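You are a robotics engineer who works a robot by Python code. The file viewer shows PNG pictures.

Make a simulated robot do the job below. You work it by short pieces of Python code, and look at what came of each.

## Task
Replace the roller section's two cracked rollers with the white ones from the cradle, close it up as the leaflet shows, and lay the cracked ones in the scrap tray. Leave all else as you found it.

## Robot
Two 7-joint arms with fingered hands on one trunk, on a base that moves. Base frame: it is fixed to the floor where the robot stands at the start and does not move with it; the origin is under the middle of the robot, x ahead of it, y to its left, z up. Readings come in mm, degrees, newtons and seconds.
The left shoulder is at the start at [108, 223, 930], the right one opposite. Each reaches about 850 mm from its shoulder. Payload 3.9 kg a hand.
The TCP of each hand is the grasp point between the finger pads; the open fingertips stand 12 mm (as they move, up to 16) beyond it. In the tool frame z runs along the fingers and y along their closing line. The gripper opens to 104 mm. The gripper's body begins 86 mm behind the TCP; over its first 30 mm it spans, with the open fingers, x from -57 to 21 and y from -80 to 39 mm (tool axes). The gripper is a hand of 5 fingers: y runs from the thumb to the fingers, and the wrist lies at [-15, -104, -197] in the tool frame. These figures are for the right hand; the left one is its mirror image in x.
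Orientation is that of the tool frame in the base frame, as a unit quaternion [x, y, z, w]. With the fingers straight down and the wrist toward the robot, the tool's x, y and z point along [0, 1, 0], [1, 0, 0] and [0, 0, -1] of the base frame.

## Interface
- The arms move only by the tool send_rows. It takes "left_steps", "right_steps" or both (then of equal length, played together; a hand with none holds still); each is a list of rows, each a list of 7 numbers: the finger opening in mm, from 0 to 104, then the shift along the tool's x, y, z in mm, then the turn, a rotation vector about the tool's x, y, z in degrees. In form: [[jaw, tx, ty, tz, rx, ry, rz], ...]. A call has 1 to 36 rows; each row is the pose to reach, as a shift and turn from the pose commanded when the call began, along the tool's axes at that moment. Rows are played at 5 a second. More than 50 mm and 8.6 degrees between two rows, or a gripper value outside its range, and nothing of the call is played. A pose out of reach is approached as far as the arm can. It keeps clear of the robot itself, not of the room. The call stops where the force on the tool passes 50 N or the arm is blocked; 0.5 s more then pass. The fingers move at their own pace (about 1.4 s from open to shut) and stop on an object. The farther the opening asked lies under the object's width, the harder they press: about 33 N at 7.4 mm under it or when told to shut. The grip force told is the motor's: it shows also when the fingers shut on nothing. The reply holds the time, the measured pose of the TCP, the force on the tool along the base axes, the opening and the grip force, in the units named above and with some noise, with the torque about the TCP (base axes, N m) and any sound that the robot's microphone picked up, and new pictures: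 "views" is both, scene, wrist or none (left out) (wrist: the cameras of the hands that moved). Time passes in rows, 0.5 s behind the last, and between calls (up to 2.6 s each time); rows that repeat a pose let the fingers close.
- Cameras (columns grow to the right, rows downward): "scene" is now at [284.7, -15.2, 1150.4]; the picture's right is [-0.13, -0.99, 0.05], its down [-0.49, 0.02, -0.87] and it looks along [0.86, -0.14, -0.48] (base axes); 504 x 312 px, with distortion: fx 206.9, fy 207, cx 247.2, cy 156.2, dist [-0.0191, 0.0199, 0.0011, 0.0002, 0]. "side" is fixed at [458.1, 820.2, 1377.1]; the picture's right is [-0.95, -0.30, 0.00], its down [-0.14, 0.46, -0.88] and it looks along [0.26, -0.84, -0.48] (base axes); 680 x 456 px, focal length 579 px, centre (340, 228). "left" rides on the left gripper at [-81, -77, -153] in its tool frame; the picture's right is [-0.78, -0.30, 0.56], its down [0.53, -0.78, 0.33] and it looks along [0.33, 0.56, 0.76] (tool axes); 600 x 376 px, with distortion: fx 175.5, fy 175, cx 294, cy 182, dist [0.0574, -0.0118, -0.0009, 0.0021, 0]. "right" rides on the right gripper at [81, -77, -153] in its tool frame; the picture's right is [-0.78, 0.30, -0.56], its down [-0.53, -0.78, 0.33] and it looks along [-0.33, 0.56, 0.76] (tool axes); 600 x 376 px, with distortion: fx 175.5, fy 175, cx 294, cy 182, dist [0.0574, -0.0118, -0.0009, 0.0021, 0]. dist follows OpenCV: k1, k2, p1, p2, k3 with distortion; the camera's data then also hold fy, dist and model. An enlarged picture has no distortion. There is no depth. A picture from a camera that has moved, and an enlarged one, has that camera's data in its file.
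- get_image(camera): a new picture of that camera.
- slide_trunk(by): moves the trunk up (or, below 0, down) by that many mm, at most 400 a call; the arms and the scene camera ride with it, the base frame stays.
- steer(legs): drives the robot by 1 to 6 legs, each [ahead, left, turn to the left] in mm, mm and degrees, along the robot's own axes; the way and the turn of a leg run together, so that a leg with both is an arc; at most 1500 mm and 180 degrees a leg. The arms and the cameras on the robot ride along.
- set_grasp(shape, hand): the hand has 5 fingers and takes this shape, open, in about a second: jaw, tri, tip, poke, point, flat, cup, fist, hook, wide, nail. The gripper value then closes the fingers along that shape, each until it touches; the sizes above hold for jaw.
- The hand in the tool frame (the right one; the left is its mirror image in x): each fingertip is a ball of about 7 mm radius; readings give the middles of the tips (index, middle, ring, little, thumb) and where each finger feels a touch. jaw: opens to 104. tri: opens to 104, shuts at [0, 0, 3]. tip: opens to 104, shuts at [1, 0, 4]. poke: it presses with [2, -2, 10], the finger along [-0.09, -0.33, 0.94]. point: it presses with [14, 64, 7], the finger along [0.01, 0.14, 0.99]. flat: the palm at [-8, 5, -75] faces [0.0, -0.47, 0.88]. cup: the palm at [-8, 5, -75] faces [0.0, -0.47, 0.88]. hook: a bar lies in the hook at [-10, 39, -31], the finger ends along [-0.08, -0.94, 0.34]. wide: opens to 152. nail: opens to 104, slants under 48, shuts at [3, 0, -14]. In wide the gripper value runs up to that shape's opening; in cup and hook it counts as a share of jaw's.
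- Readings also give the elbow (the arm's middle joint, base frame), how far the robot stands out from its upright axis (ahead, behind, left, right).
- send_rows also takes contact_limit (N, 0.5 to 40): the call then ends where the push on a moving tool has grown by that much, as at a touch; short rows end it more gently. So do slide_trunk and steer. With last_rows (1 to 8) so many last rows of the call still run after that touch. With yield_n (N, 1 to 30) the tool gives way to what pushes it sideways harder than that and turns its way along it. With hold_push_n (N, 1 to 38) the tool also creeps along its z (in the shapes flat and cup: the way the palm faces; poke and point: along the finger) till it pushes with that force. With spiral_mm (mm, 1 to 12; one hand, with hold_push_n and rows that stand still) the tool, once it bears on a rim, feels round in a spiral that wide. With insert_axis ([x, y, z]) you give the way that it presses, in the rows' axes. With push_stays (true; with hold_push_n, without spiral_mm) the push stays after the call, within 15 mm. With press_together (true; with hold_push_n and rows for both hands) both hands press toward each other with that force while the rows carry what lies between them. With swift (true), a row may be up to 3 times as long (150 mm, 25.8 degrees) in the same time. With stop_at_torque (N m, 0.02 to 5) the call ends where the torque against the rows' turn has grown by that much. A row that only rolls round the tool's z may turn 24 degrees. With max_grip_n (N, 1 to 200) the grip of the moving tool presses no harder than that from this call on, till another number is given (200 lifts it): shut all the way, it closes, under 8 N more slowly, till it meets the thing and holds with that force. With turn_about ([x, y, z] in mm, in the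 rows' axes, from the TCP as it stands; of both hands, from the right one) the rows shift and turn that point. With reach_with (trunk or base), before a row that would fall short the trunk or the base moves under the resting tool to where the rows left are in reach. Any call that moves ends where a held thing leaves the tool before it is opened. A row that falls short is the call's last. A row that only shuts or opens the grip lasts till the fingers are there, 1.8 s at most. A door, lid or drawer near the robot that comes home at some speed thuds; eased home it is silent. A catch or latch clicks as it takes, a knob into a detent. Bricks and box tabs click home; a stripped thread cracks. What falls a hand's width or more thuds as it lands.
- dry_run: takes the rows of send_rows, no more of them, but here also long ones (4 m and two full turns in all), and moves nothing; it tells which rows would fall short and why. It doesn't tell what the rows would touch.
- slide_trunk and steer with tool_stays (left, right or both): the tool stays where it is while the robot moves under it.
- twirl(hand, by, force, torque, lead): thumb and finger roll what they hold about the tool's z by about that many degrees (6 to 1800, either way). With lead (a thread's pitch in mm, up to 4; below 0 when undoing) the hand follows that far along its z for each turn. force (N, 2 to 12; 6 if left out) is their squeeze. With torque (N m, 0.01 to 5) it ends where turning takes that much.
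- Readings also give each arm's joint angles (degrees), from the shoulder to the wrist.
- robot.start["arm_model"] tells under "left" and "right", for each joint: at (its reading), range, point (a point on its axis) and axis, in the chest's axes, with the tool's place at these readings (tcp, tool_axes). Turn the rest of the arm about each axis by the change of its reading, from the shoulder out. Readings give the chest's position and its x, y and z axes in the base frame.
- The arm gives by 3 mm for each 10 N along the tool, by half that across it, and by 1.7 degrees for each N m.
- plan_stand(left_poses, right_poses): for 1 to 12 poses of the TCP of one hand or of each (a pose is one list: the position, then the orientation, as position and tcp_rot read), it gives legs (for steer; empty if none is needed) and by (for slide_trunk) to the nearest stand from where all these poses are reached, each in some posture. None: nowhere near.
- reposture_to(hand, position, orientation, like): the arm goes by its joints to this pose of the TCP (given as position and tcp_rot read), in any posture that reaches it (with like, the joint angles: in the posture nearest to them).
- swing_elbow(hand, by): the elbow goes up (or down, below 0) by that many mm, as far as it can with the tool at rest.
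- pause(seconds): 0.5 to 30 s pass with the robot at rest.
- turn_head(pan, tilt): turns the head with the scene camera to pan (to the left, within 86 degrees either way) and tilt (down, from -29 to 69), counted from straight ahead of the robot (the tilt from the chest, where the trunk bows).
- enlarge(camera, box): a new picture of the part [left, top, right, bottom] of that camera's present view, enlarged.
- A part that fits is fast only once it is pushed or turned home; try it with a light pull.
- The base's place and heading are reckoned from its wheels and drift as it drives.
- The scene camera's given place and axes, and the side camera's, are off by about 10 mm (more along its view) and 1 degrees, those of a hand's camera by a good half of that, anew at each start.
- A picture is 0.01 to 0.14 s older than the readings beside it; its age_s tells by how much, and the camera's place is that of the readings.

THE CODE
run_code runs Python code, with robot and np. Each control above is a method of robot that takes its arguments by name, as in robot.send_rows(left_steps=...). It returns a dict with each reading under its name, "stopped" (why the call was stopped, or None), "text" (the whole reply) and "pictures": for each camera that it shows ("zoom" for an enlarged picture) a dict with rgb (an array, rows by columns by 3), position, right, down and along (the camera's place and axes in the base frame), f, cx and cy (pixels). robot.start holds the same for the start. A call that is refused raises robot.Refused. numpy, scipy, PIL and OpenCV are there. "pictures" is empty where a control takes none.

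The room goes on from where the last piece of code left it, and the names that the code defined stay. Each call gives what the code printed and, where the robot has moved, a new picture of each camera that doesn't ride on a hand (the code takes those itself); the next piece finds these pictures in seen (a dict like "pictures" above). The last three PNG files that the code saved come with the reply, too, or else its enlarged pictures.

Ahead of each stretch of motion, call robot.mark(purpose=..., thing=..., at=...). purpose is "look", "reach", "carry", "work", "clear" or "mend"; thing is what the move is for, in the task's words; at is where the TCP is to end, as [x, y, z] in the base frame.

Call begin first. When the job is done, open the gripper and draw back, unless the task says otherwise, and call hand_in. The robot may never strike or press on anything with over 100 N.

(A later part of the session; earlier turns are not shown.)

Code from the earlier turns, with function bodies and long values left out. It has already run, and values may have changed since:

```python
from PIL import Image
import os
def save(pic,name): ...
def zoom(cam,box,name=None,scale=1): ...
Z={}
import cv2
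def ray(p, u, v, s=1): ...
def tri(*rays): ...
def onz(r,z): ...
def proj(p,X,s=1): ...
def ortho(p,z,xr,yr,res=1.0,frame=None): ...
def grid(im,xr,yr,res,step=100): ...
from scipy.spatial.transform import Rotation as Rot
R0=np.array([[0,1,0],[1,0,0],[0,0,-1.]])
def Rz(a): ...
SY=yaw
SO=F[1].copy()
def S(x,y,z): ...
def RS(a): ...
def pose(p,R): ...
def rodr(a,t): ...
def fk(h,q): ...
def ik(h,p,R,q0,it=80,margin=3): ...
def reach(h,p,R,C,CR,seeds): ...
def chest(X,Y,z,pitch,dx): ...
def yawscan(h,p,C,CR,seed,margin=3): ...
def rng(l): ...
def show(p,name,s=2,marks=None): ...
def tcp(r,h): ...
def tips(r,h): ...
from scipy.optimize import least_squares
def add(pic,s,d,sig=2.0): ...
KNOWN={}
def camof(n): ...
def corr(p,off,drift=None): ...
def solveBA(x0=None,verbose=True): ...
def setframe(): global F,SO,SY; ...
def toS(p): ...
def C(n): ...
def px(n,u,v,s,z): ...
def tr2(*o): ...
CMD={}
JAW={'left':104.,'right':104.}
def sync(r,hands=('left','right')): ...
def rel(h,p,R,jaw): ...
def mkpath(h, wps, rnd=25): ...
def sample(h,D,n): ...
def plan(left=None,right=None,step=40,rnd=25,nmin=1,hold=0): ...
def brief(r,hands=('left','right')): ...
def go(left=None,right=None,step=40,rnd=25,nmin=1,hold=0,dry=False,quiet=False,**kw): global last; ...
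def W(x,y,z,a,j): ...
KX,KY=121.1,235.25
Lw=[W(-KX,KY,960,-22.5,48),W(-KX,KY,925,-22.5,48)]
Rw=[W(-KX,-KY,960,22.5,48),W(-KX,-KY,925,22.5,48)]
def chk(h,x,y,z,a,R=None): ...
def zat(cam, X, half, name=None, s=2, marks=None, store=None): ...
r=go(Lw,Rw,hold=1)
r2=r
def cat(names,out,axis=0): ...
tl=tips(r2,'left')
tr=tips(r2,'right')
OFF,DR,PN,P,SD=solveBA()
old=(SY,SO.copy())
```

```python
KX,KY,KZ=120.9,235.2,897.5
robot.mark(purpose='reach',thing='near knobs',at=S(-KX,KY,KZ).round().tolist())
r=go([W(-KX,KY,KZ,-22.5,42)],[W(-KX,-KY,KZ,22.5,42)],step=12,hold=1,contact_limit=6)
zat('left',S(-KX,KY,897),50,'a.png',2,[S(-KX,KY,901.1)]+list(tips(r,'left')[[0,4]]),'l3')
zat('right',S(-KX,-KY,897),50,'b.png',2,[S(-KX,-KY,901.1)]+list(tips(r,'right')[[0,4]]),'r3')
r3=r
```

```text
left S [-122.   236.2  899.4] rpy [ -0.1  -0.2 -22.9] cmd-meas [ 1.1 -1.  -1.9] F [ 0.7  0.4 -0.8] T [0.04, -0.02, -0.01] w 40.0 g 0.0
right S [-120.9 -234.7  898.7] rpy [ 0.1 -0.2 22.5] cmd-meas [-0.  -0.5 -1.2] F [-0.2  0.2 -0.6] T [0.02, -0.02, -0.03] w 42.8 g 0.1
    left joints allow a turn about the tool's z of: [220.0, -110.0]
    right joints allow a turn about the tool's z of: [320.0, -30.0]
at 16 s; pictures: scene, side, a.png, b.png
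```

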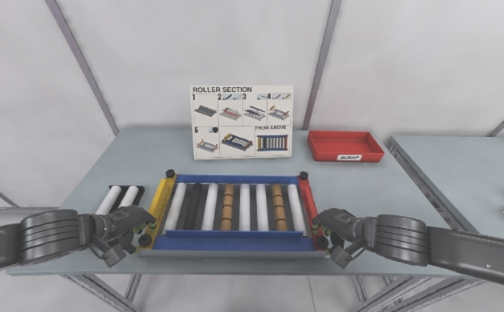

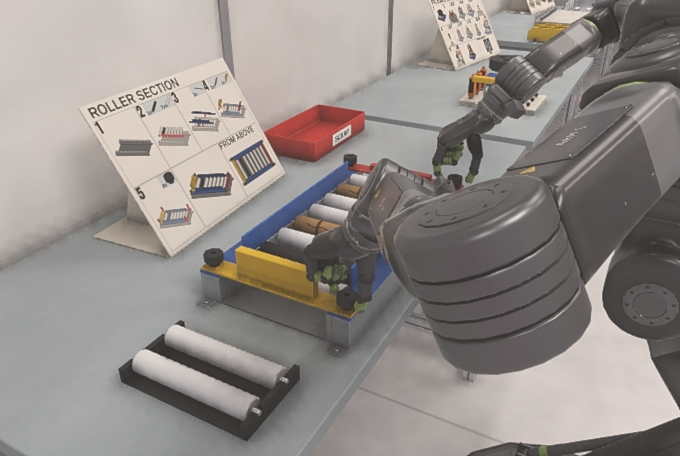

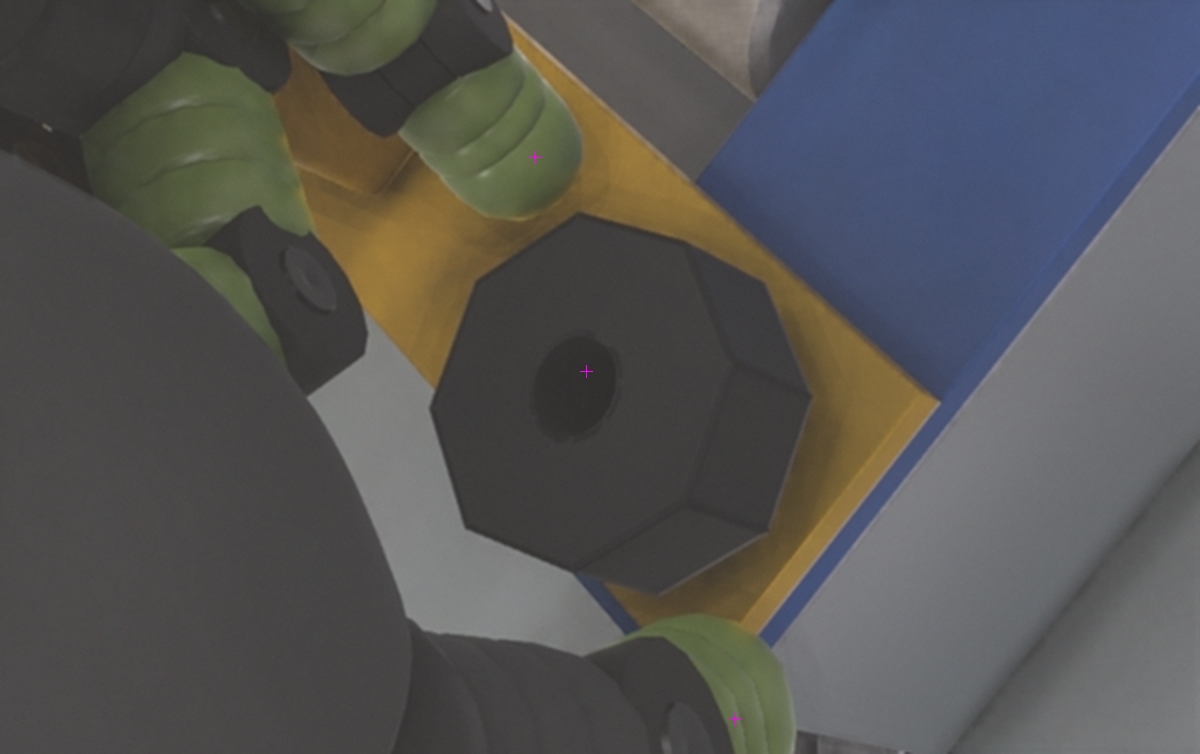

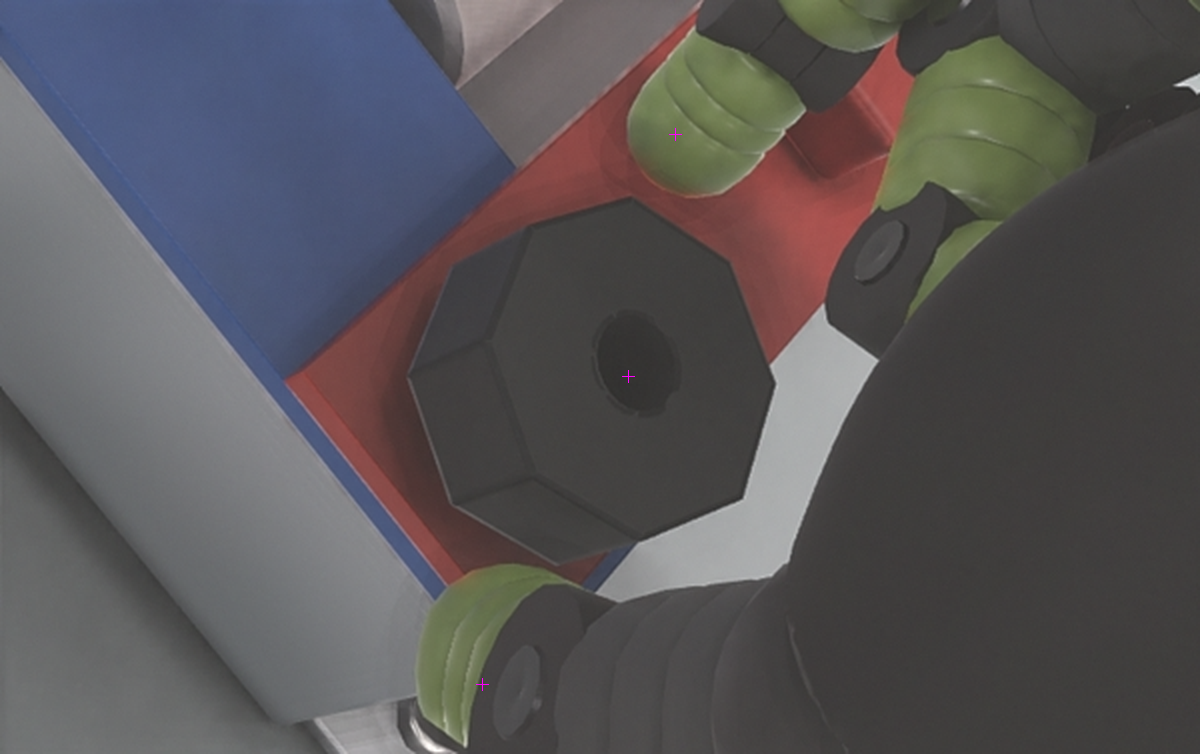

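```python
def camtool(n,r):
    h=camof(n);p,R=tcp(r,h);c=corr(Z[n],OFF[h]);q=dict(c)
    q['position']=R.T@(c['position']-p)
    for k in('right','down','along'): q[k]=R.T@c[k]
    return q
def knobfit(c,verts,s=2,rad=15.9):
    # octagon (consecutive vertices) in a plane square to z of the picture's frame
    best=None
    for sg in(1,-1):
        for a0 in range(0,360,90):
            def f(x): return np.ravel([proj(c,x[:3]+rad*np.array([np.cos(np.radians(x[3]+sg*45*i)),np.sin(np.radians(x[3]+sg*45*i)),0]),s)-v for i,v in enumerate(verts) if v is not None])
            o,d=ray(c,*np.mean([v for v in verts if v is not None],0),s)
            so=least_squares(f,np.r_[o+d*185,a0])
            if best is None or so.cost<best.cost: best=so
    return best.x,best.cost
vl=[(580,213),(686,242),(733,360),(690,505),(577,571),(467,528),(431,408),(476,282)]
vr=[(632,197),(730,263),(775,384),(743,499),(636,541),(533,476),(489,340),(530,227)]
for rad in(15.75,16):
    print(knobfit(camtool('l3',r3),vl,rad=rad),knobfit(camtool('r3',r3),vr,rad=rad))
robot.mark(purpose='work',thing='near left knob',at=S(-KX,KY,KZ+2).round().tolist())
r=robot.twirl(hand='left',by=-360,lead=-1.5);last=r
brief(r,['left']);print(r['left_fingertips'])
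zat('left',S(-KX,KY,897),50,'a.png',2,[S(-KX,KY,901.1)]+list(tips(r,'left')[[0,4]]),'l4');r4=r
zat('side',S(-KX,KY,897),57,'b.png',1.5,[S(-KX,KY,901.1)],'d4')
```

```text
(array([  0.1,  -0.1,  -3.1, 111.7]), np.float64(16.182641966077156)) (array([ -0.6,   1.1,  -2.8, 427.7]), np.float64(23.583258456236127))
(array([  1.3,   1.2,  -0.8, 111.7]), np.float64(16.182641966078194)) (array([-1.8,  2.4, -0.4, 67.7]), np.float64(23.583258456236067))
left S [-120.1  234.6  902.1] rpy [  0.3   0.2 -22.9] cmd-meas [-0.8  0.6 -4.6] F [-0.1  1.1 -0.2] T [-0.01, -0.01, -0.02] w 28.7 g 0.1
    left_mean force: [-0.02, -0.26, -0.24]
    right_mean force: [-0.01, -0.2, 0.02]
    fingers rolled: -360.0
    strokes: 4
[[0.8, 23.6, 3.7], [8.1, -4.6, -46.7], [24.3, -7.7, -56.3], [36.2, -7.8, -62.2], [-0.6, -23.6, 3.5]]
at 54 s; pictures: scene, side, a.png, b.png
```

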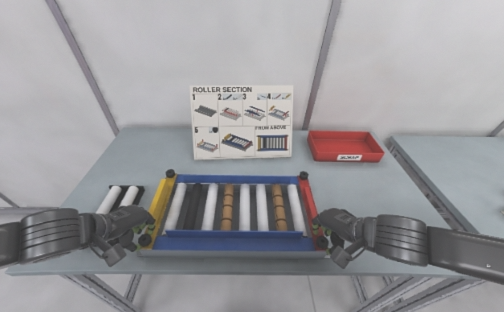

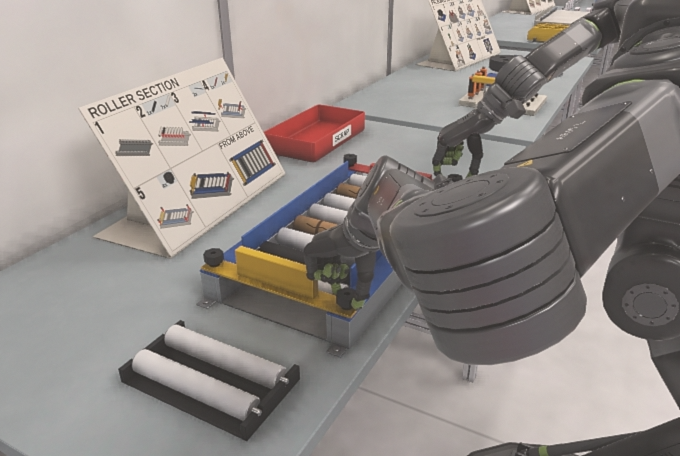

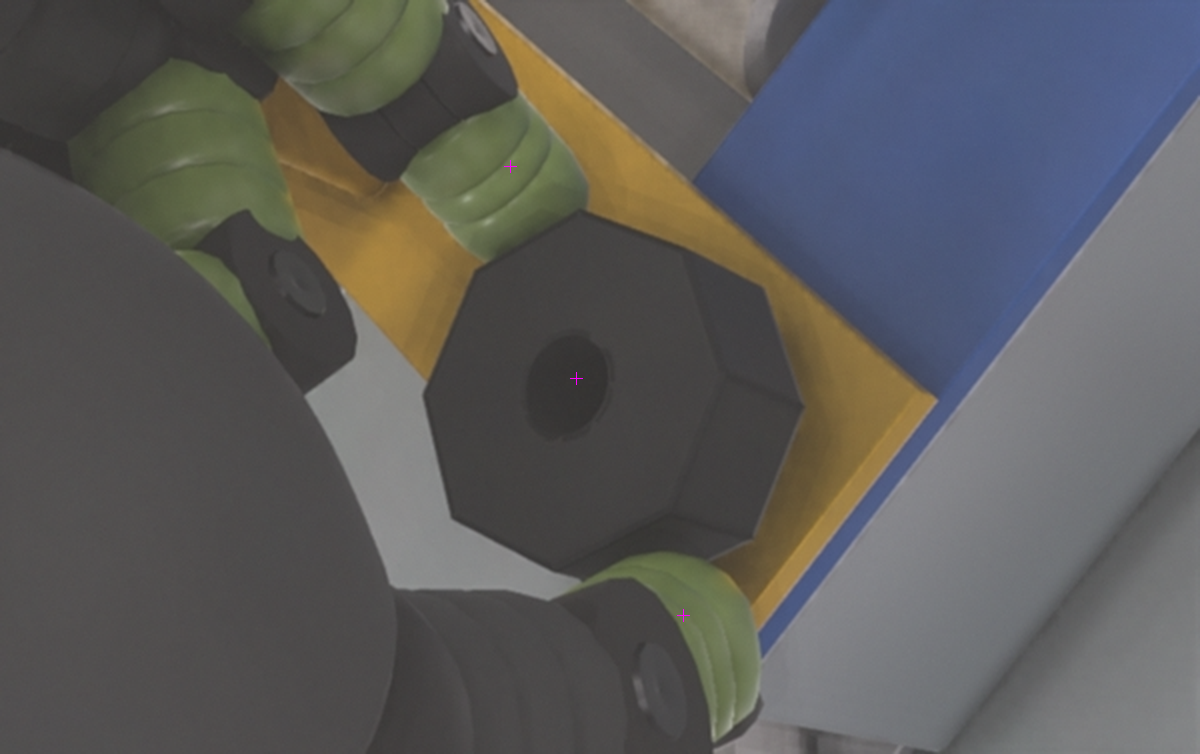

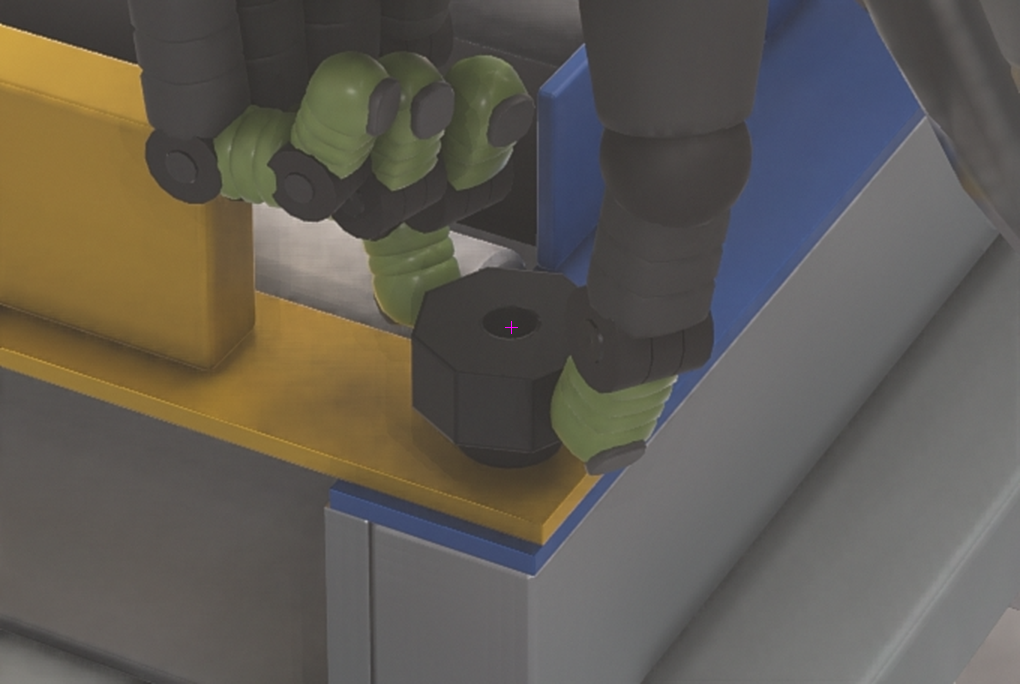

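```python
def holecenter(n,u,v,s,rad=14,show_=False):
    g=Z[n]['rgb'].astype(float).mean(2);u0=(u+.5)/s-.5;v0=(v+.5)/s-.5
    yy,xx=np.mgrid[:g.shape[0],:g.shape[1]];d=np.hypot(xx-u0,(yy-v0)*1.5)
    g=cv2.GaussianBlur(g,(0,0),0.8)
    ring=np.median(g[(d>rad*1.2)&(d<rad*1.6)]);inn=np.percentile(g[d<rad*.6],30)
    w=np.clip((ring-g)/(ring-inn)*2-0.5,0,1)*(d<rad*1.3)
    return (w*xx).sum()/w.sum(),(w*yy).sum()/w.sum()
def zof(n,u,v,X,Y):
    o,d=ray(corr(Z[n],OFF['side'],DR),u,v);o=toS(o);d=Rz(SY).T@d
    t=((np.array([X,Y])-o[:2])@d[:2])/(d[:2]@d[:2]);return (o+t*d).round(2).tolist()
a=holecenter('dY',893,333,1.6,11);b=holecenter('d4',511,323,1.5,19)
print(a,b,zof('dY',*a,-KX,KY),zof('d4',*b,-KX,KY))
print(r['text'])
```

```text
(np.float64(557.438272884535), np.float64(208.18658961556352)) (np.float64(339.8940161607162), np.float64(214.28517812381082)) [-120.84, 235.23, 900.9] [-120.83, 235.24, 902.05]
t: 53.9
left_position: [646.6, 180.7, 902.1]
left_tcp_rot: [0.883, 0.469, 0.001, -0.003]
left_wrist_force: [0.1, 1.1, -0.2]
left_mean force: [-0.02, -0.26, -0.24]
left_wrist_torque: [-0.01, -0.01, -0.02]
left_grip_width: 28.7
left_grasp_force: 0.1
left_shape: tip
left_fingertips: [[0.8, 23.6, 3.7], [8.1, -4.6, -46.7], [24.3, -7.7, -56.3], [36.2, -7.8, -62.2], [-0.6, -23.6, 3.5]]
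left_joint angles: [72.6, 78.7, -99.3, 134.6, 38.1, -46.9, 51.9]
left_elbow: [456.3, 518.4, 1190.4]
right_position: [554.8, -279.5, 899.0]
right_tcp_rot: [0.633, 0.774, 0.002, 0.0]
right_wrist_force: [0.5, 0.2, 0.2]
right_mean force: [-0.01, -0.2, 0.02]
right_wrist_torque: [0.01, 0.02, 0.0]
right_grip_width: 42.8
right_grasp_force: 0.1
right_shape: tip
right_fingertips: [[0.2, 29.0, 3.6], [-9.4, -3.9, -47.1], [-25.1, -7.1, -55.0], [-35.2, -8.5, -61.9], [0.2, -29.2, 3.6]]
right_joint angles: [77.4, 73.5, -105.3, 135.3, -146.2, 49.5, -120.6]
right_elbow: [273.6, -540.1, 1189.8]
trunk travel left (down, up): [-335.0, 57.0]
robot x, y, heading: [259.2, 3.7, -11.0]
stands out: [395.0, 346.0, 608.0, 600.0]
chest position: [232.3, 10.7, 1220.0]
chest axes: [[0.9805, -0.1962, -0.0128], [0.1962, 0.9806, -0.0001], [0.0125, -0.0024, 0.9999]]
head pan, tilt: [-0.1, 41.9]
fingers rolled: -360.0
strokes: 4
at 54 s; pictures: none, as the robot has not moved
```

```python
robot.mark(purpose='work',thing='near left knob',at=S(-KX,KY,KZ+8).round().tolist())
r=robot.twirl(hand='left',by=-1800,lead=-1.25);last=r
brief(r,['left']);print(r['t'],r['left_fingertips'])
zat('left',S(-KX,KY,900),50,'a.png',2,[S(-KX,KY,901.1)],'l5');r5=r
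zat('side',S(-KX,KY,897),57,'b.png',1.5,[S(-KX,KY,901.1)],'d5')
```

```text
left S [-122.4  234.4  905.1] rpy [ 0.4  0.5 66.5] cmd-meas [ 1.5  0.8 -7.6] F [-0.4 -0.9  0.5] T [0.02, -0.02, -0.01] w 32.3 g 0.1
    left_mean force: [-0.15, -0.08, -0.24]
    right_mean force: [0.16, 0.03, 0.16]
    fingers rolled: -810.0
    strokes: 6
124.3 [[0.3, 24.5, 3.3], [9.2, -2.8, -46.9], [24.3, -7.7, -56.3], [36.2, -7.8, -62.2], [-0.6, -23.6, 3.5]]
at 124 s; pictures: scene, side, a.png, b.png
```

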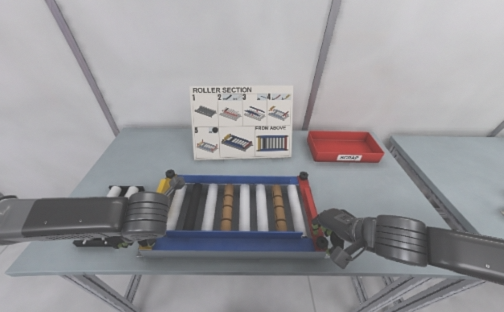

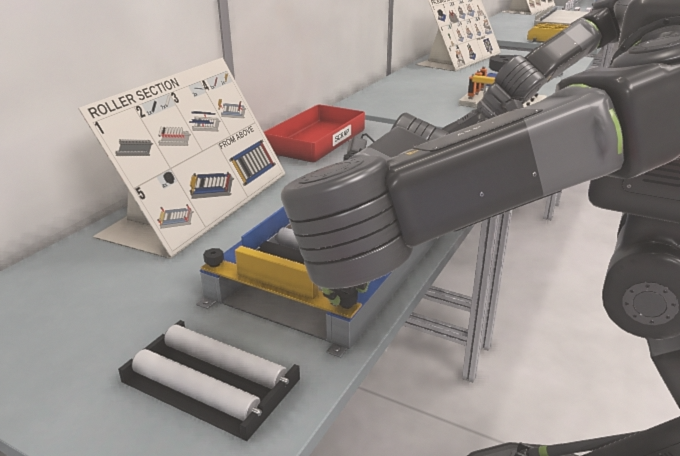

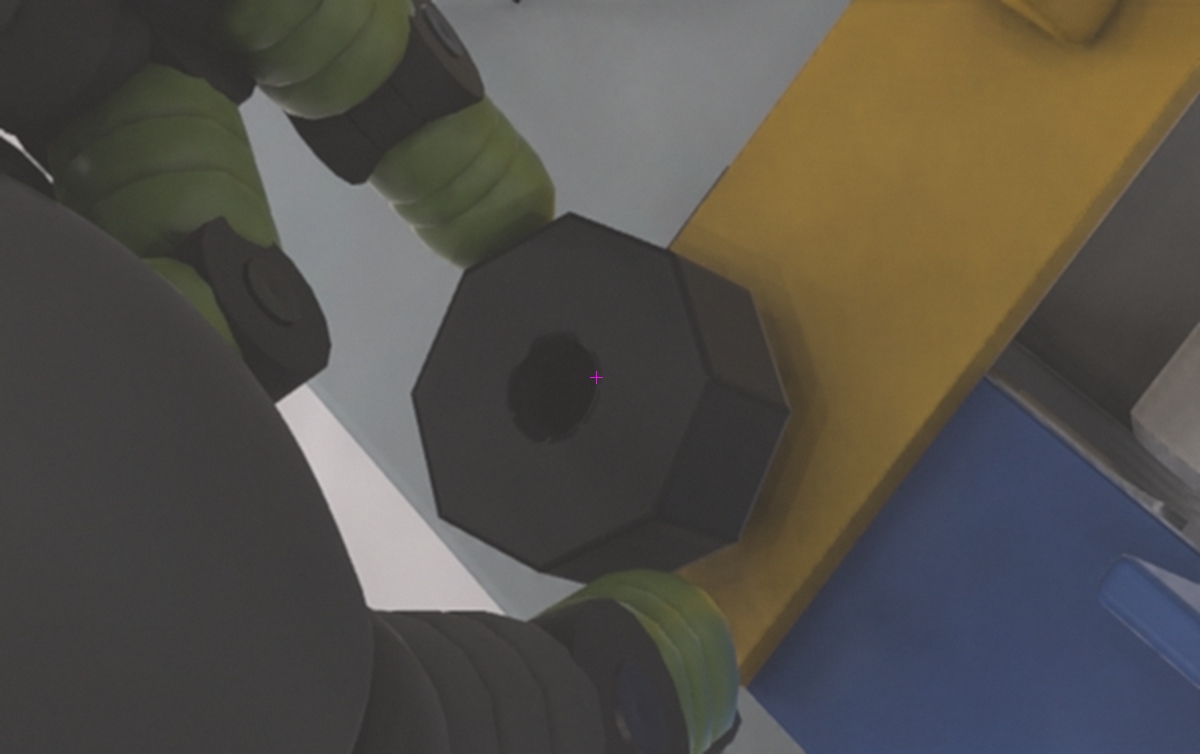

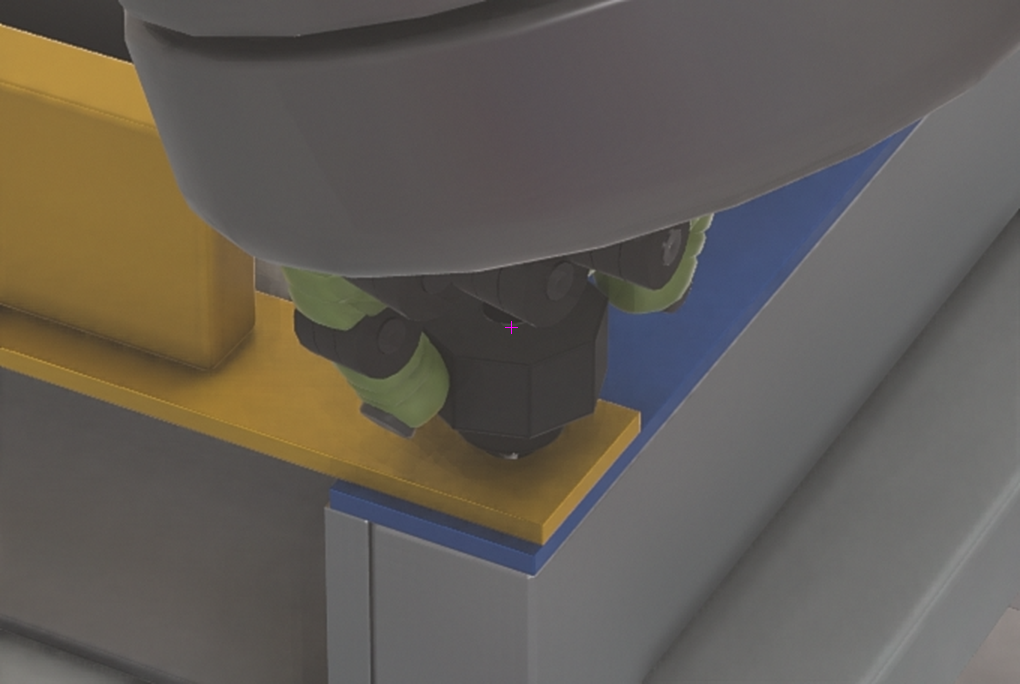

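```python
r=robot.twirl(hand='left',by=-1800,lead=-1.25);last=r
brief(r,['left']);print(r['t'],r['left_fingertips'])
zat('left',S(-KX,KY,903),50,'a.png',2,[S(-KX,KY,901.1)],'l6');r6=r
zat('side',S(-KX,KY,897),57,'b.png',1.5,[S(-KX,KY,901.1)],'d6')
```

```text
STOPPED: it has come off its thread and is still held
left S [-120.1  235.7  912.3] rpy [-0.1  0.6 66.4] cmd-meas [ -0.8  -0.5 -14.8] F [-0.1  0.7 -0.5] T [-0.01, 0.01, -0.02] w 24.3 g 9.2
    left_touch: [[1.5, 14.0, 4.0], -, -, -, [0.6, -16.2, 4.2]]
    fingers rolled: -360.0
    strokes: 3
159.7 [[-0.1, 18.2, 3.7], [8.5, -3.1, -57.9], [25.7, -3.7, -64.9], [36.5, -6.4, -71.3], [-0.8, -21.6, 3.0]]
at 160 s; pictures: scene, side, a.png, b.png
```

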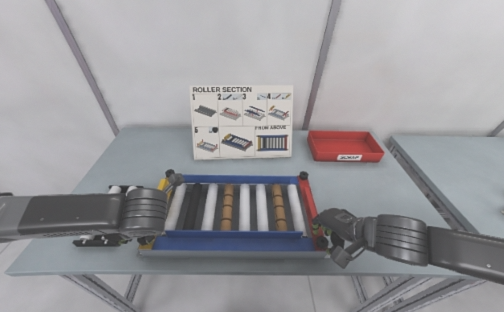

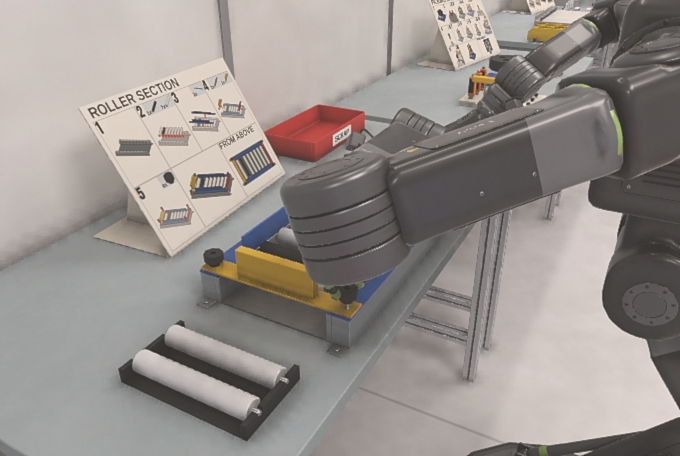

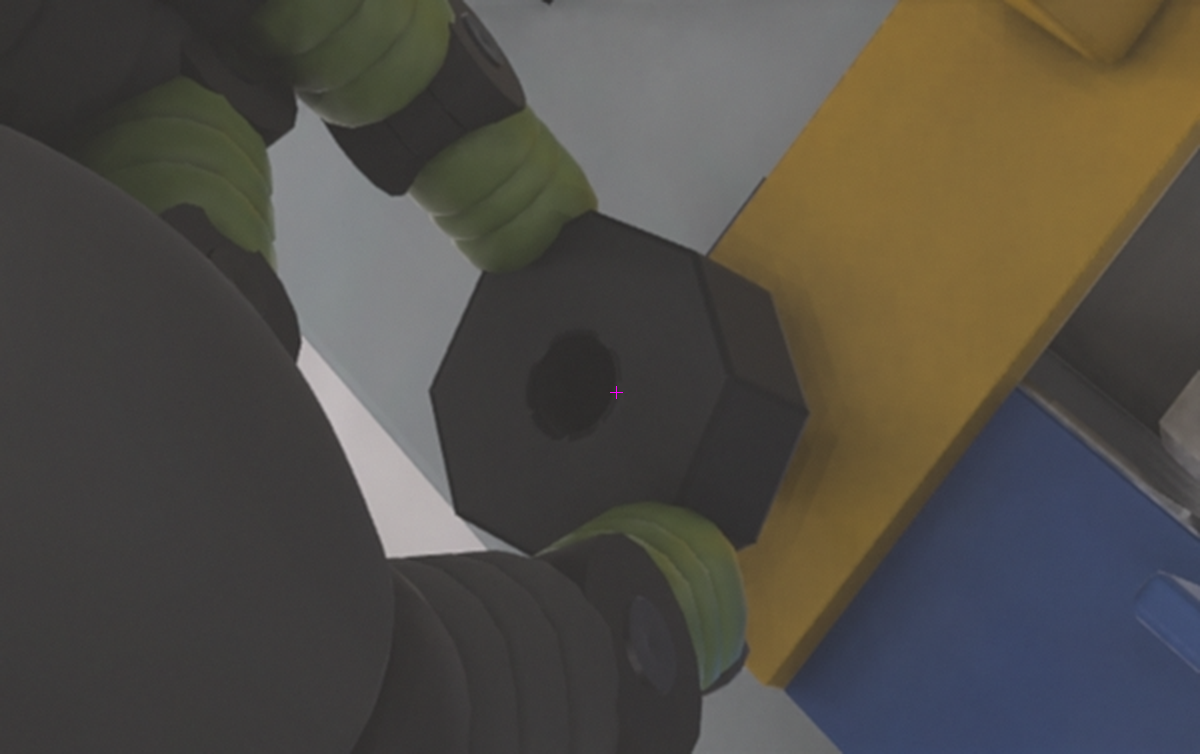

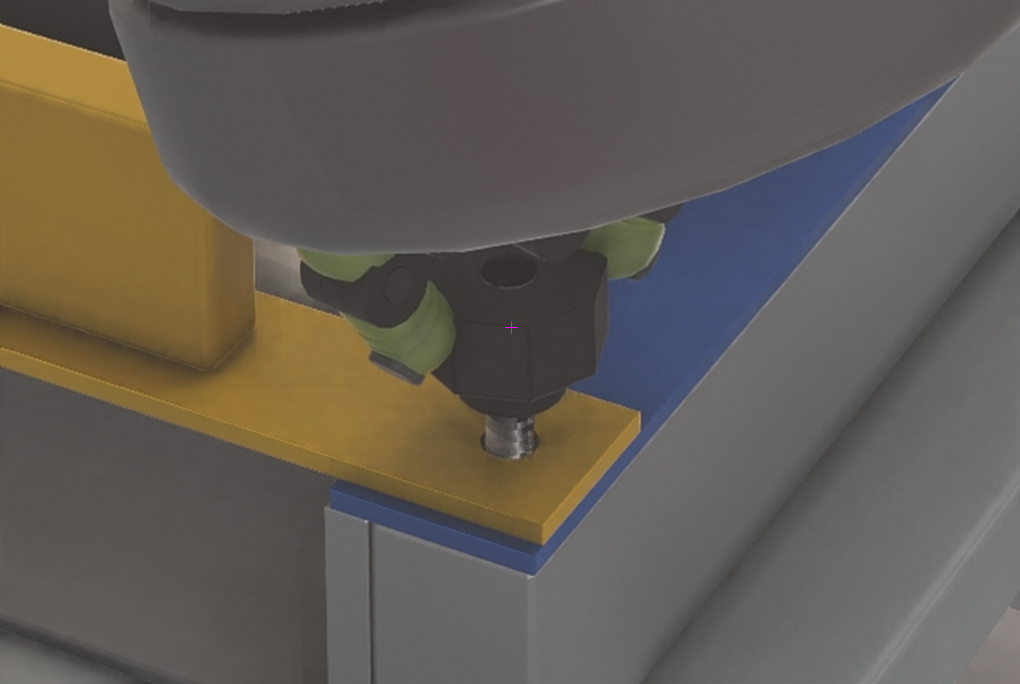

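```python
def undo(h,n=4):
    global last
    tot=0
    for i in range(n):
        r=robot.twirl(hand=h,by=-1800,lead=-1.25);last=r;tot+=r.get('fingers rolled',0)
        brief(r,[h])
        if r['stopped']: break
    print('total',tot,'t',r['t']);sync(r,[h]);return r
sync(r,['left'])
robot.mark(purpose='work',thing='near right knob',at=S(-KX,-KY,KZ+12).round().tolist())
r=undo('right');r7=r
zat('right',S(-KX,-KY,905),50,'a.png',2,[S(-KX,-KY,901.1)],'r7')
```

```text
right S [-121.4 -234.9  902. ] rpy [ 0.1 -0.5 32.4] cmd-meas [ 0.5 -0.3 -4.5] F [ 0.3  0.3 -0.6] T [0.02, -0.01, 0.01] w 33.0 g 0.2
    left_mean force: [-0.09, 0.01, -0.16]
    left_touch: [[-0.4, 15.9, 4.4], -, -, -, [-0.3, -14.4, 2.5]]
    right_mean force: [-0.25, 0.49, -0.18]
    fingers rolled: -910.0
    strokes: 6
STOPPED: it has come off its thread and is still held
right S [-119.7 -236.3  908.7] rpy [ 0.1 -0.5 32.5] cmd-meas [ -1.2   1.1 -11.2] F [ 0.5  0.3 -0.1] T [-0.01, 0.05, 0.02] w 24.9 g 8.5
    left_touch: [[0.1, 16.2, 4.5], -, -, -, [0.4, -14.2, 2.6]]
    right_touch: [[-0.3, 14.5, 4.2], -, -, -, [0.0, -16.3, 3.3]]
    fingers rolled: -540.0
    strokes: 4
total -1450.0 t 281.3
at 281 s; pictures: scene, side, a.png
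```

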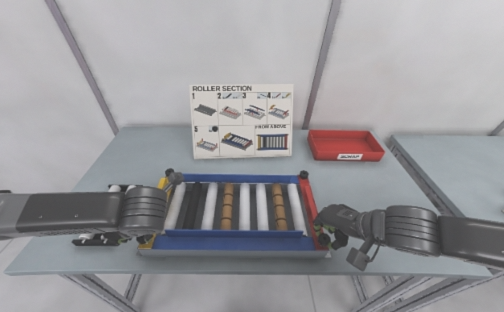

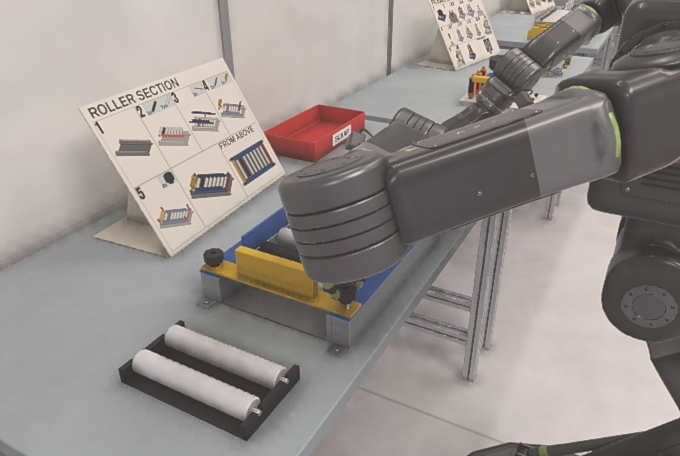

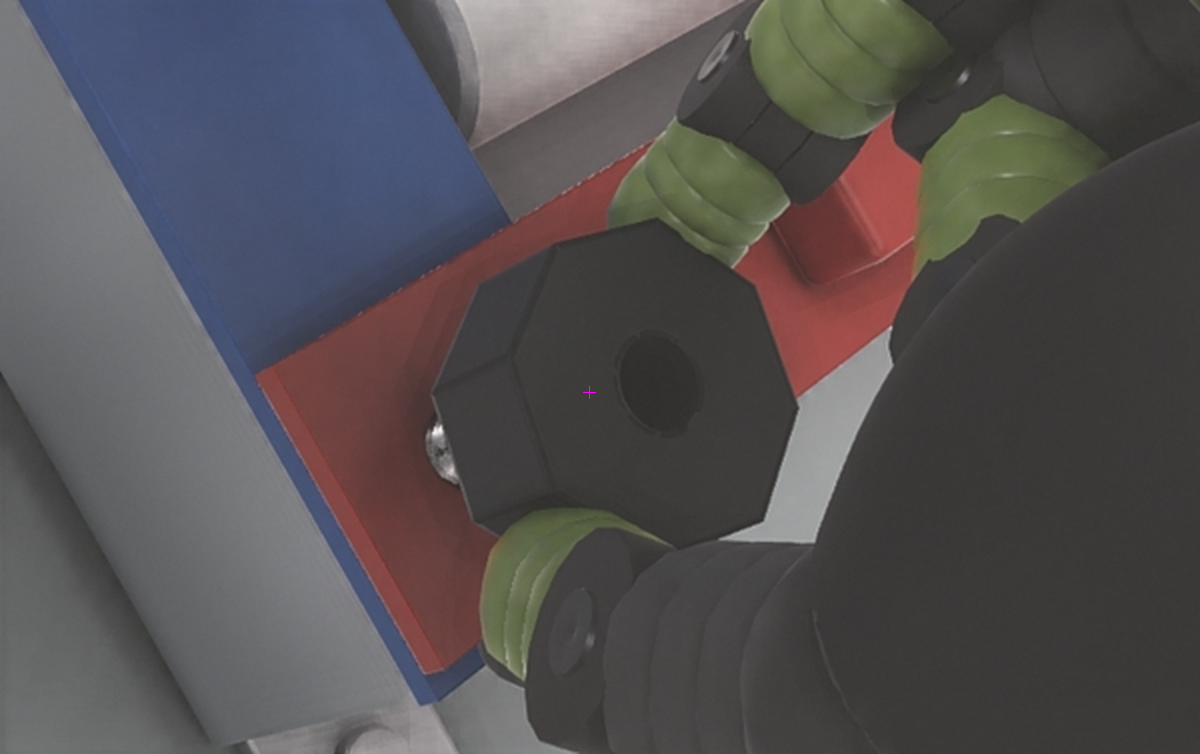

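```python
sync(r);JAW.update(left=0,right=0)
def here(h): return toS(CMD[h][0])
def yawof(h): return Rot.from_matrix(Rz(SY).T@CMD[h][1]@R0.T).as_euler('xyz',degrees=True)[2]
def up(h,dz,j=None): return (CMD[h][0]+[0,0,dz],CMD[h][1],JAW[h] if j is None else j)
robot.mark(purpose='carry',thing='near knobs',at=S(-80,305,844).round().tolist())
Lw=[up('left',22),W(-105,300,932,20,0),W(-80,305,890,-22.5,0),W(-80,305,853,-22.5,0)]
Rw=[up('right',24),W(-105,-300,930,22.5,0),W(-80,-305,890,22.5,0),W(-80,-305,850,22.5,0)]
d=go(Lw,Rw,dry=True,rnd=12)
if 'every row' in d['text']:
    r=go(Lw,Rw,rnd=12,step=30,max_grip_n=9)
    zat('side',S(-100,270,860),80,'b.png',1.5,[S(-KX,KY,890)],'d8')
    zat('right',S(-80,-305,845),50,'a.png',2,None,'r8')
```

```text
16 rows: every row is in reach
left fingertips at the last pose, as now bent (base frame): [[715.0, 231.0, 849.0], [702.0, 249.0, 911.0], [709.0, 265.0, 918.0], [715.0, 275.0, 924.0], [685.0, 251.0, 851.0]]
right fingertips at the last pose, as now bent (base frame): [[598.0, -351.0, 846.0], [579.0, -363.0, 908.0], [581.0, -380.0, 916.0], [583.0, -392.0, 921.0], [560.0, -360.0, 847.0]]
left S [-80.4 305.3 851.3] rpy [ -0.2  -0.  -22.5] cmd-meas [ 0.4 -0.3  1.7] F [-0.1  0.4  0.5] T [0.0, 0.0, 0.01] w 19.9 g 8.9
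right S [ -81.9 -303.4  849.6] rpy [-0.1 -0.1 22.8] cmd-meas [ 1.9 -1.6  0.4] F [-0.7 -0.4 -0.2] T [-0.02, 0.03, 0.06] w 24.9 g 8.3
    left_touch: [[0.1, 13.4, 4.0], -, -, -, [0.0, -17.0, 2.8]]
    right_touch: [[1.2, 14.3, 3.8], -, -, -, [-0.8, -15.3, 1.6]]
    left joints allow a turn about the tool's z of: [0.0, -140.0]
    right joints allow a turn about the tool's z of: [340.0, -10.0]
at 286 s; pictures: scene, side, b.png, a.png
```

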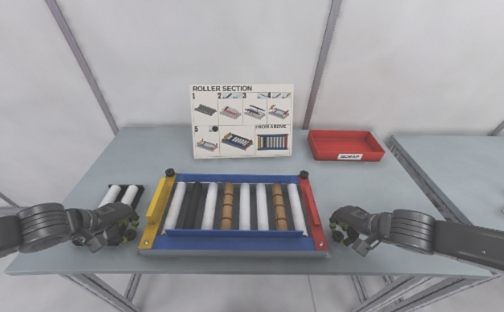

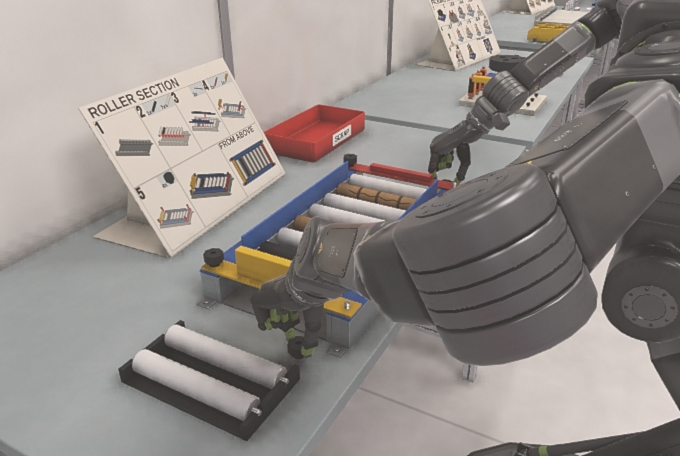

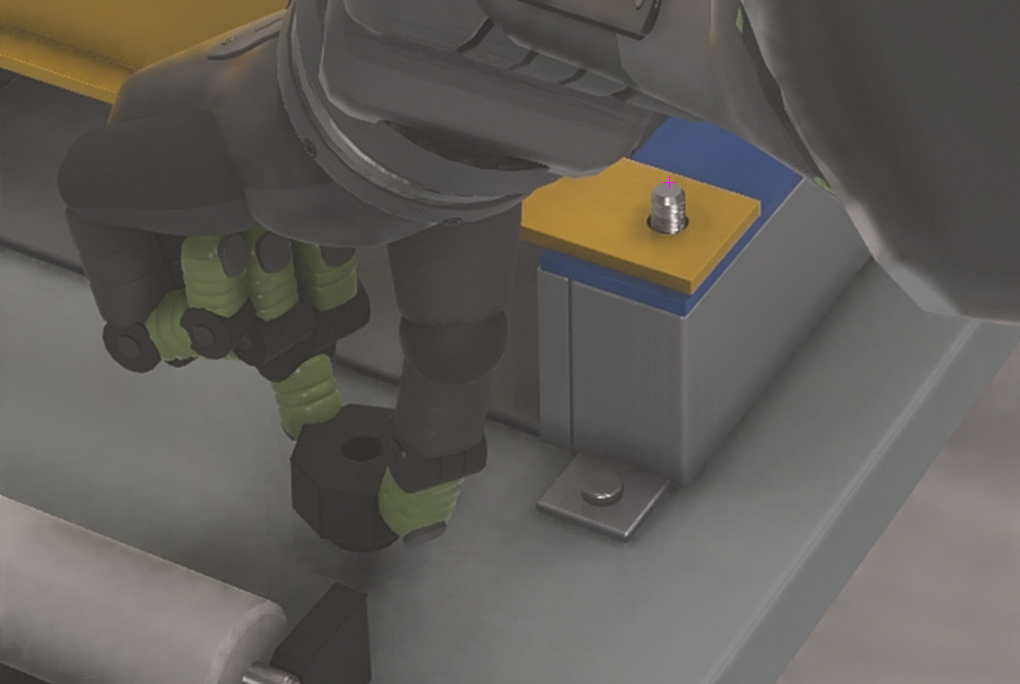

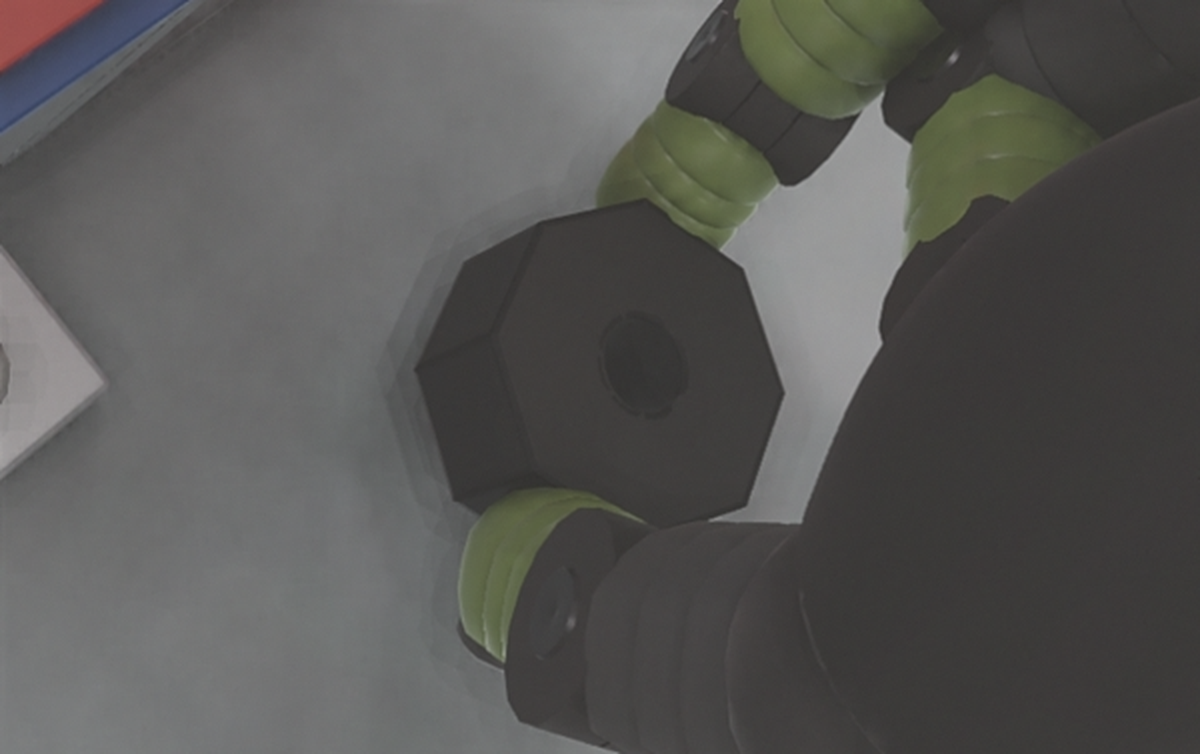

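```python
def touch(h,dz,lim=2.5,step=3,**kw):
    return go(**{h:[up(h,-dz)]},step=step,contact_limit=lim,**kw)
robot.mark(purpose='carry',thing='near knobs',at=S(-80,305,844).round().tolist())
r=touch('left',14);r=touch('right',14)
PARK={'NL':tcp(r,'left'),'NR':tcp(r,'right')}
brief(r)
zat('side',S(-80,305,835),57,'b.png',1.5,None,'d9')
```

```text
STOPPED: stopped in row 6 (left hand): the force on the tool changed by as much as was asked; the commanded pose now lies on the row's line, as far along as the tool got
left S [-79.9 303.9 844.3] rpy [ -0.2  -0.  -22.5] cmd-meas [0. 0. 0.] F [-0.   0.6  1.7] T [-0.0, 0.01, 0.04] w 19.9 g 9.2
    left_touch: [[0.4, 12.7, 4.6], -, -, -, [-0.6, -16.5, 3.3]]
    right_touch: [[0.3, 14.2, 4.1], -, -, -, [-1.4, -16.6, 2.8]]
    left joints allow a turn about the tool's z of: [0.0, -140.0]
    stopped in row 6 (left hand): the force on the tool changed by as much as was asked; the commanded pose now lies on the row's line, as far along as the tool got
STOPPED: stopped in row 7 (right hand): the force on the tool changed by as much as was asked; the commanded pose now lies on the row's line, as far along as the tool got
right S [ -81.3 -303.8  840.6] rpy [-0.  -0.2 22.8] cmd-meas [0. 0. 0.] F [ 0.4 -0.   0.5] T [-0.02, 0.01, 0.01] w 23.4 g 8.7
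    left_touch: [[0.6, 13.4, 4.4], -, -, -, [0.3, -17.3, 2.6]]
    right_touch: [[-0.3, 13.7, 4.1], -, -, -, [-1.6, -15.8, 3.2]]
    right joints allow a turn about the tool's z of: [340.0, -10.0]
    stopped in row 7 (right hand): the force on the tool changed by as much as was asked; the commanded pose now lies on the row's line, as far along as the tool got
STOPPED: stopped in row 7 (right hand): the force on the tool changed by as much as was asked; the commanded pose now lies on the row's line, as far along as the tool got
left S [-79.8 303.7 844.3] rpy [ -0.2  -0.  -22.5] cmd-meas [-0.   0.2  0. ] F [-0.1 -0.  -0.3] T [-0.01, 0.02, 0.0] w 20.5 g 9.2
right S [ -81.3 -303.8  840.6] rpy [-0.  -0.2 22.8] cmd-meas [0. 0. 0.] F [ 0.4 -0.   0.5] T [-0.02, 0.01, 0.01] w 23.4 g 8.7
    left_touch: [[0.6, 13.4, 4.4], -, -, -, [0.3, -17.3, 2.6]]
    right_touch: [[-0.3, 13.7, 4.1], -, -, -, [-1.6, -15.8, 3.2]]
    right joints allow a turn about the tool's z of: [340.0, -10.0]
    stopped in row 7 (right hand): the force on the tool changed by as much as was asked; the commanded pose now lies on the row's line, as far along as the tool got
at 289 s; pictures: scene, side, b.png
```

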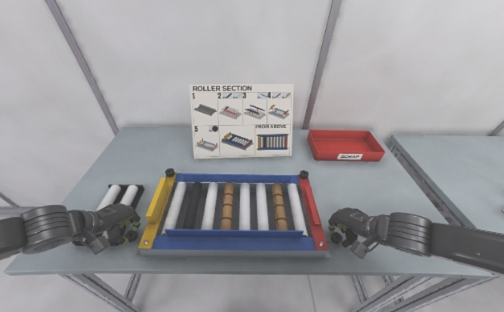

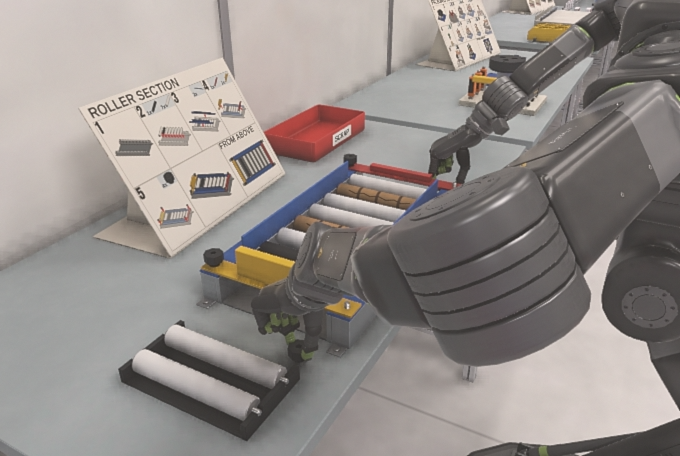

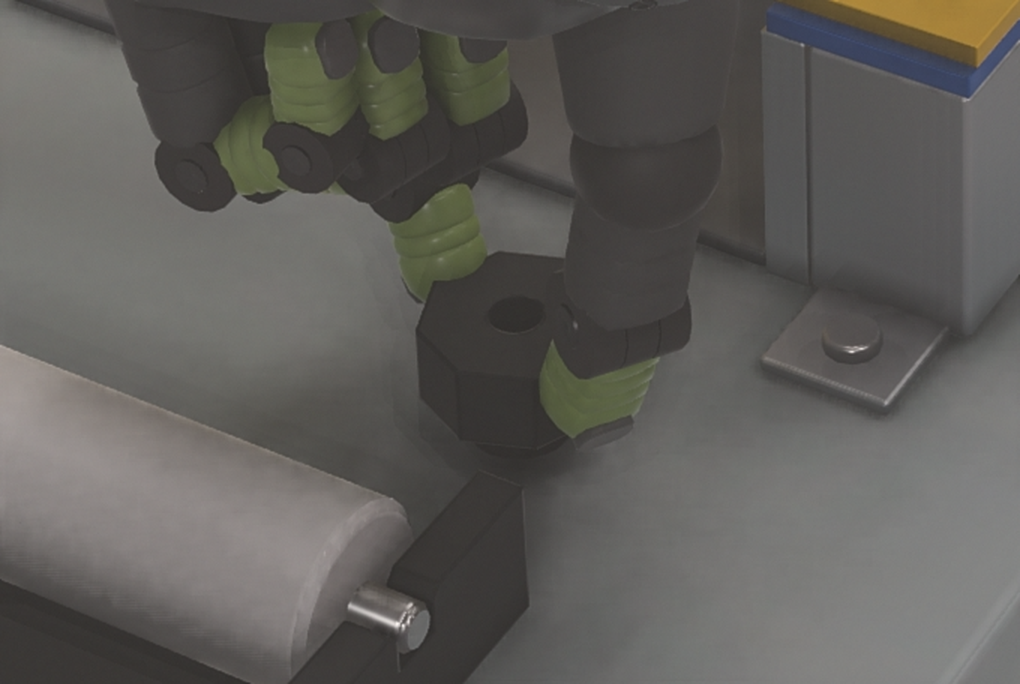

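```python
def grip(left=None,right=None,n=1,**kw):
    global last
    rows={}
    for h,j in(('left',left),('right',right)):
        if j is not None: rows[h+'_steps']=[[float(j),0,0,0,0,0,0]]*n;JAW[h]=j
    r=robot.send_rows(**rows,**kw);last=r;brief(r,[k[:-6] for k in rows]);return r
robot.mark(purpose='clear',thing='near knobs',at=S(-80,305,880).round().tolist())
r=grip(44,44)
robot.mark(purpose='reach',thing='far knobs',at=S(KX,KY,KZ).round().tolist())
Lw=[up('left',45),W(0,305,925,-22.5,46),W(KX-5,KY+25,940,-22.5,46),W(KX,KY,935,-22.5,46),W(KX,KY,918,-22.5,46)]
Rw=[up('right',45),W(0,-305,925,22.5,46),W(KX-5,-KY-25,940,22.5,46),W(KX,-KY,935,22.5,46),W(KX,-KY,918,22.5,46)]
d=go(Lw,Rw,dry=True,rnd=15)
if 'every row' in d['text']:
    r=go(Lw,Rw,rnd=15,hold=1);r10=r
    for h,sg in(('left',1),('right',-1)):
        zat(h,S(KX,sg*KY,902),50,h+'.png',2,[S(KX,sg*KY,901.1)],h[0]+'10')
```

```text
left S [-79.9 303.8 844.2] rpy [ -0.2  -0.  -22.5] cmd-meas [-0.   0.1  0.1] F [-0.4  0.2 -0.8] T [-0.05, -0.02, 0.0] w 44.5 g 0.1
right S [ -81.1 -303.5  840. ] rpy [-0.  -0.2 22.8] cmd-meas [-0.3 -0.3  0.6] F [0.4 0.6 0.7] T [-0.02, 0.02, 0.0] w 43.1 g 0.1
    left_mean force: [-0.04, 0.14, 0.04]
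    right_mean force: [0.05, 0.12, 0.3]
    left joints allow a turn about the tool's z of: [0.0, -140.0]
    right joints allow a turn about the tool's z of: [340.0, -10.0]
10 rows: every row is in reach
left fingertips at the last pose, as now bent (base frame): [[908.0, 118.0, 914.0], [885.0, 145.0, 966.0], [891.0, 160.0, 974.0], [897.0, 170.0, 981.0], [859.0, 152.0, 915.0]]
right fingertips at the last pose, as now bent (base frame): [[821.0, -321.0, 912.0], [789.0, -336.0, 964.0], [790.0, -353.0, 973.0], [791.0, -364.0, 980.0], [762.0, -333.0, 914.0]]
left S [122.6 235.9 917.8] rpy [ -0.2  -0.1 -22.4] cmd-meas [-1.7 -0.7  0.2] F [-0.6  0.4 -0.5] T [-0.02, -0.02, 0.0] w 45.5 g 0.1
right S [ 120.4 -236.5  917.6] rpy [ 0.   0.2 22.3] cmd-meas [0.5 1.3 0.4] F [-0.1  0.1 -0.6] T [0.02, 0.0, -0.02] w 43.4 g 0.0
    left joints allow a turn about the tool's z of: [80.0, -140.0]
    right joints allow a turn about the tool's z of: [140.0, 0.0]
at 294 s; pictures: scene, side, left.png, right.png
```

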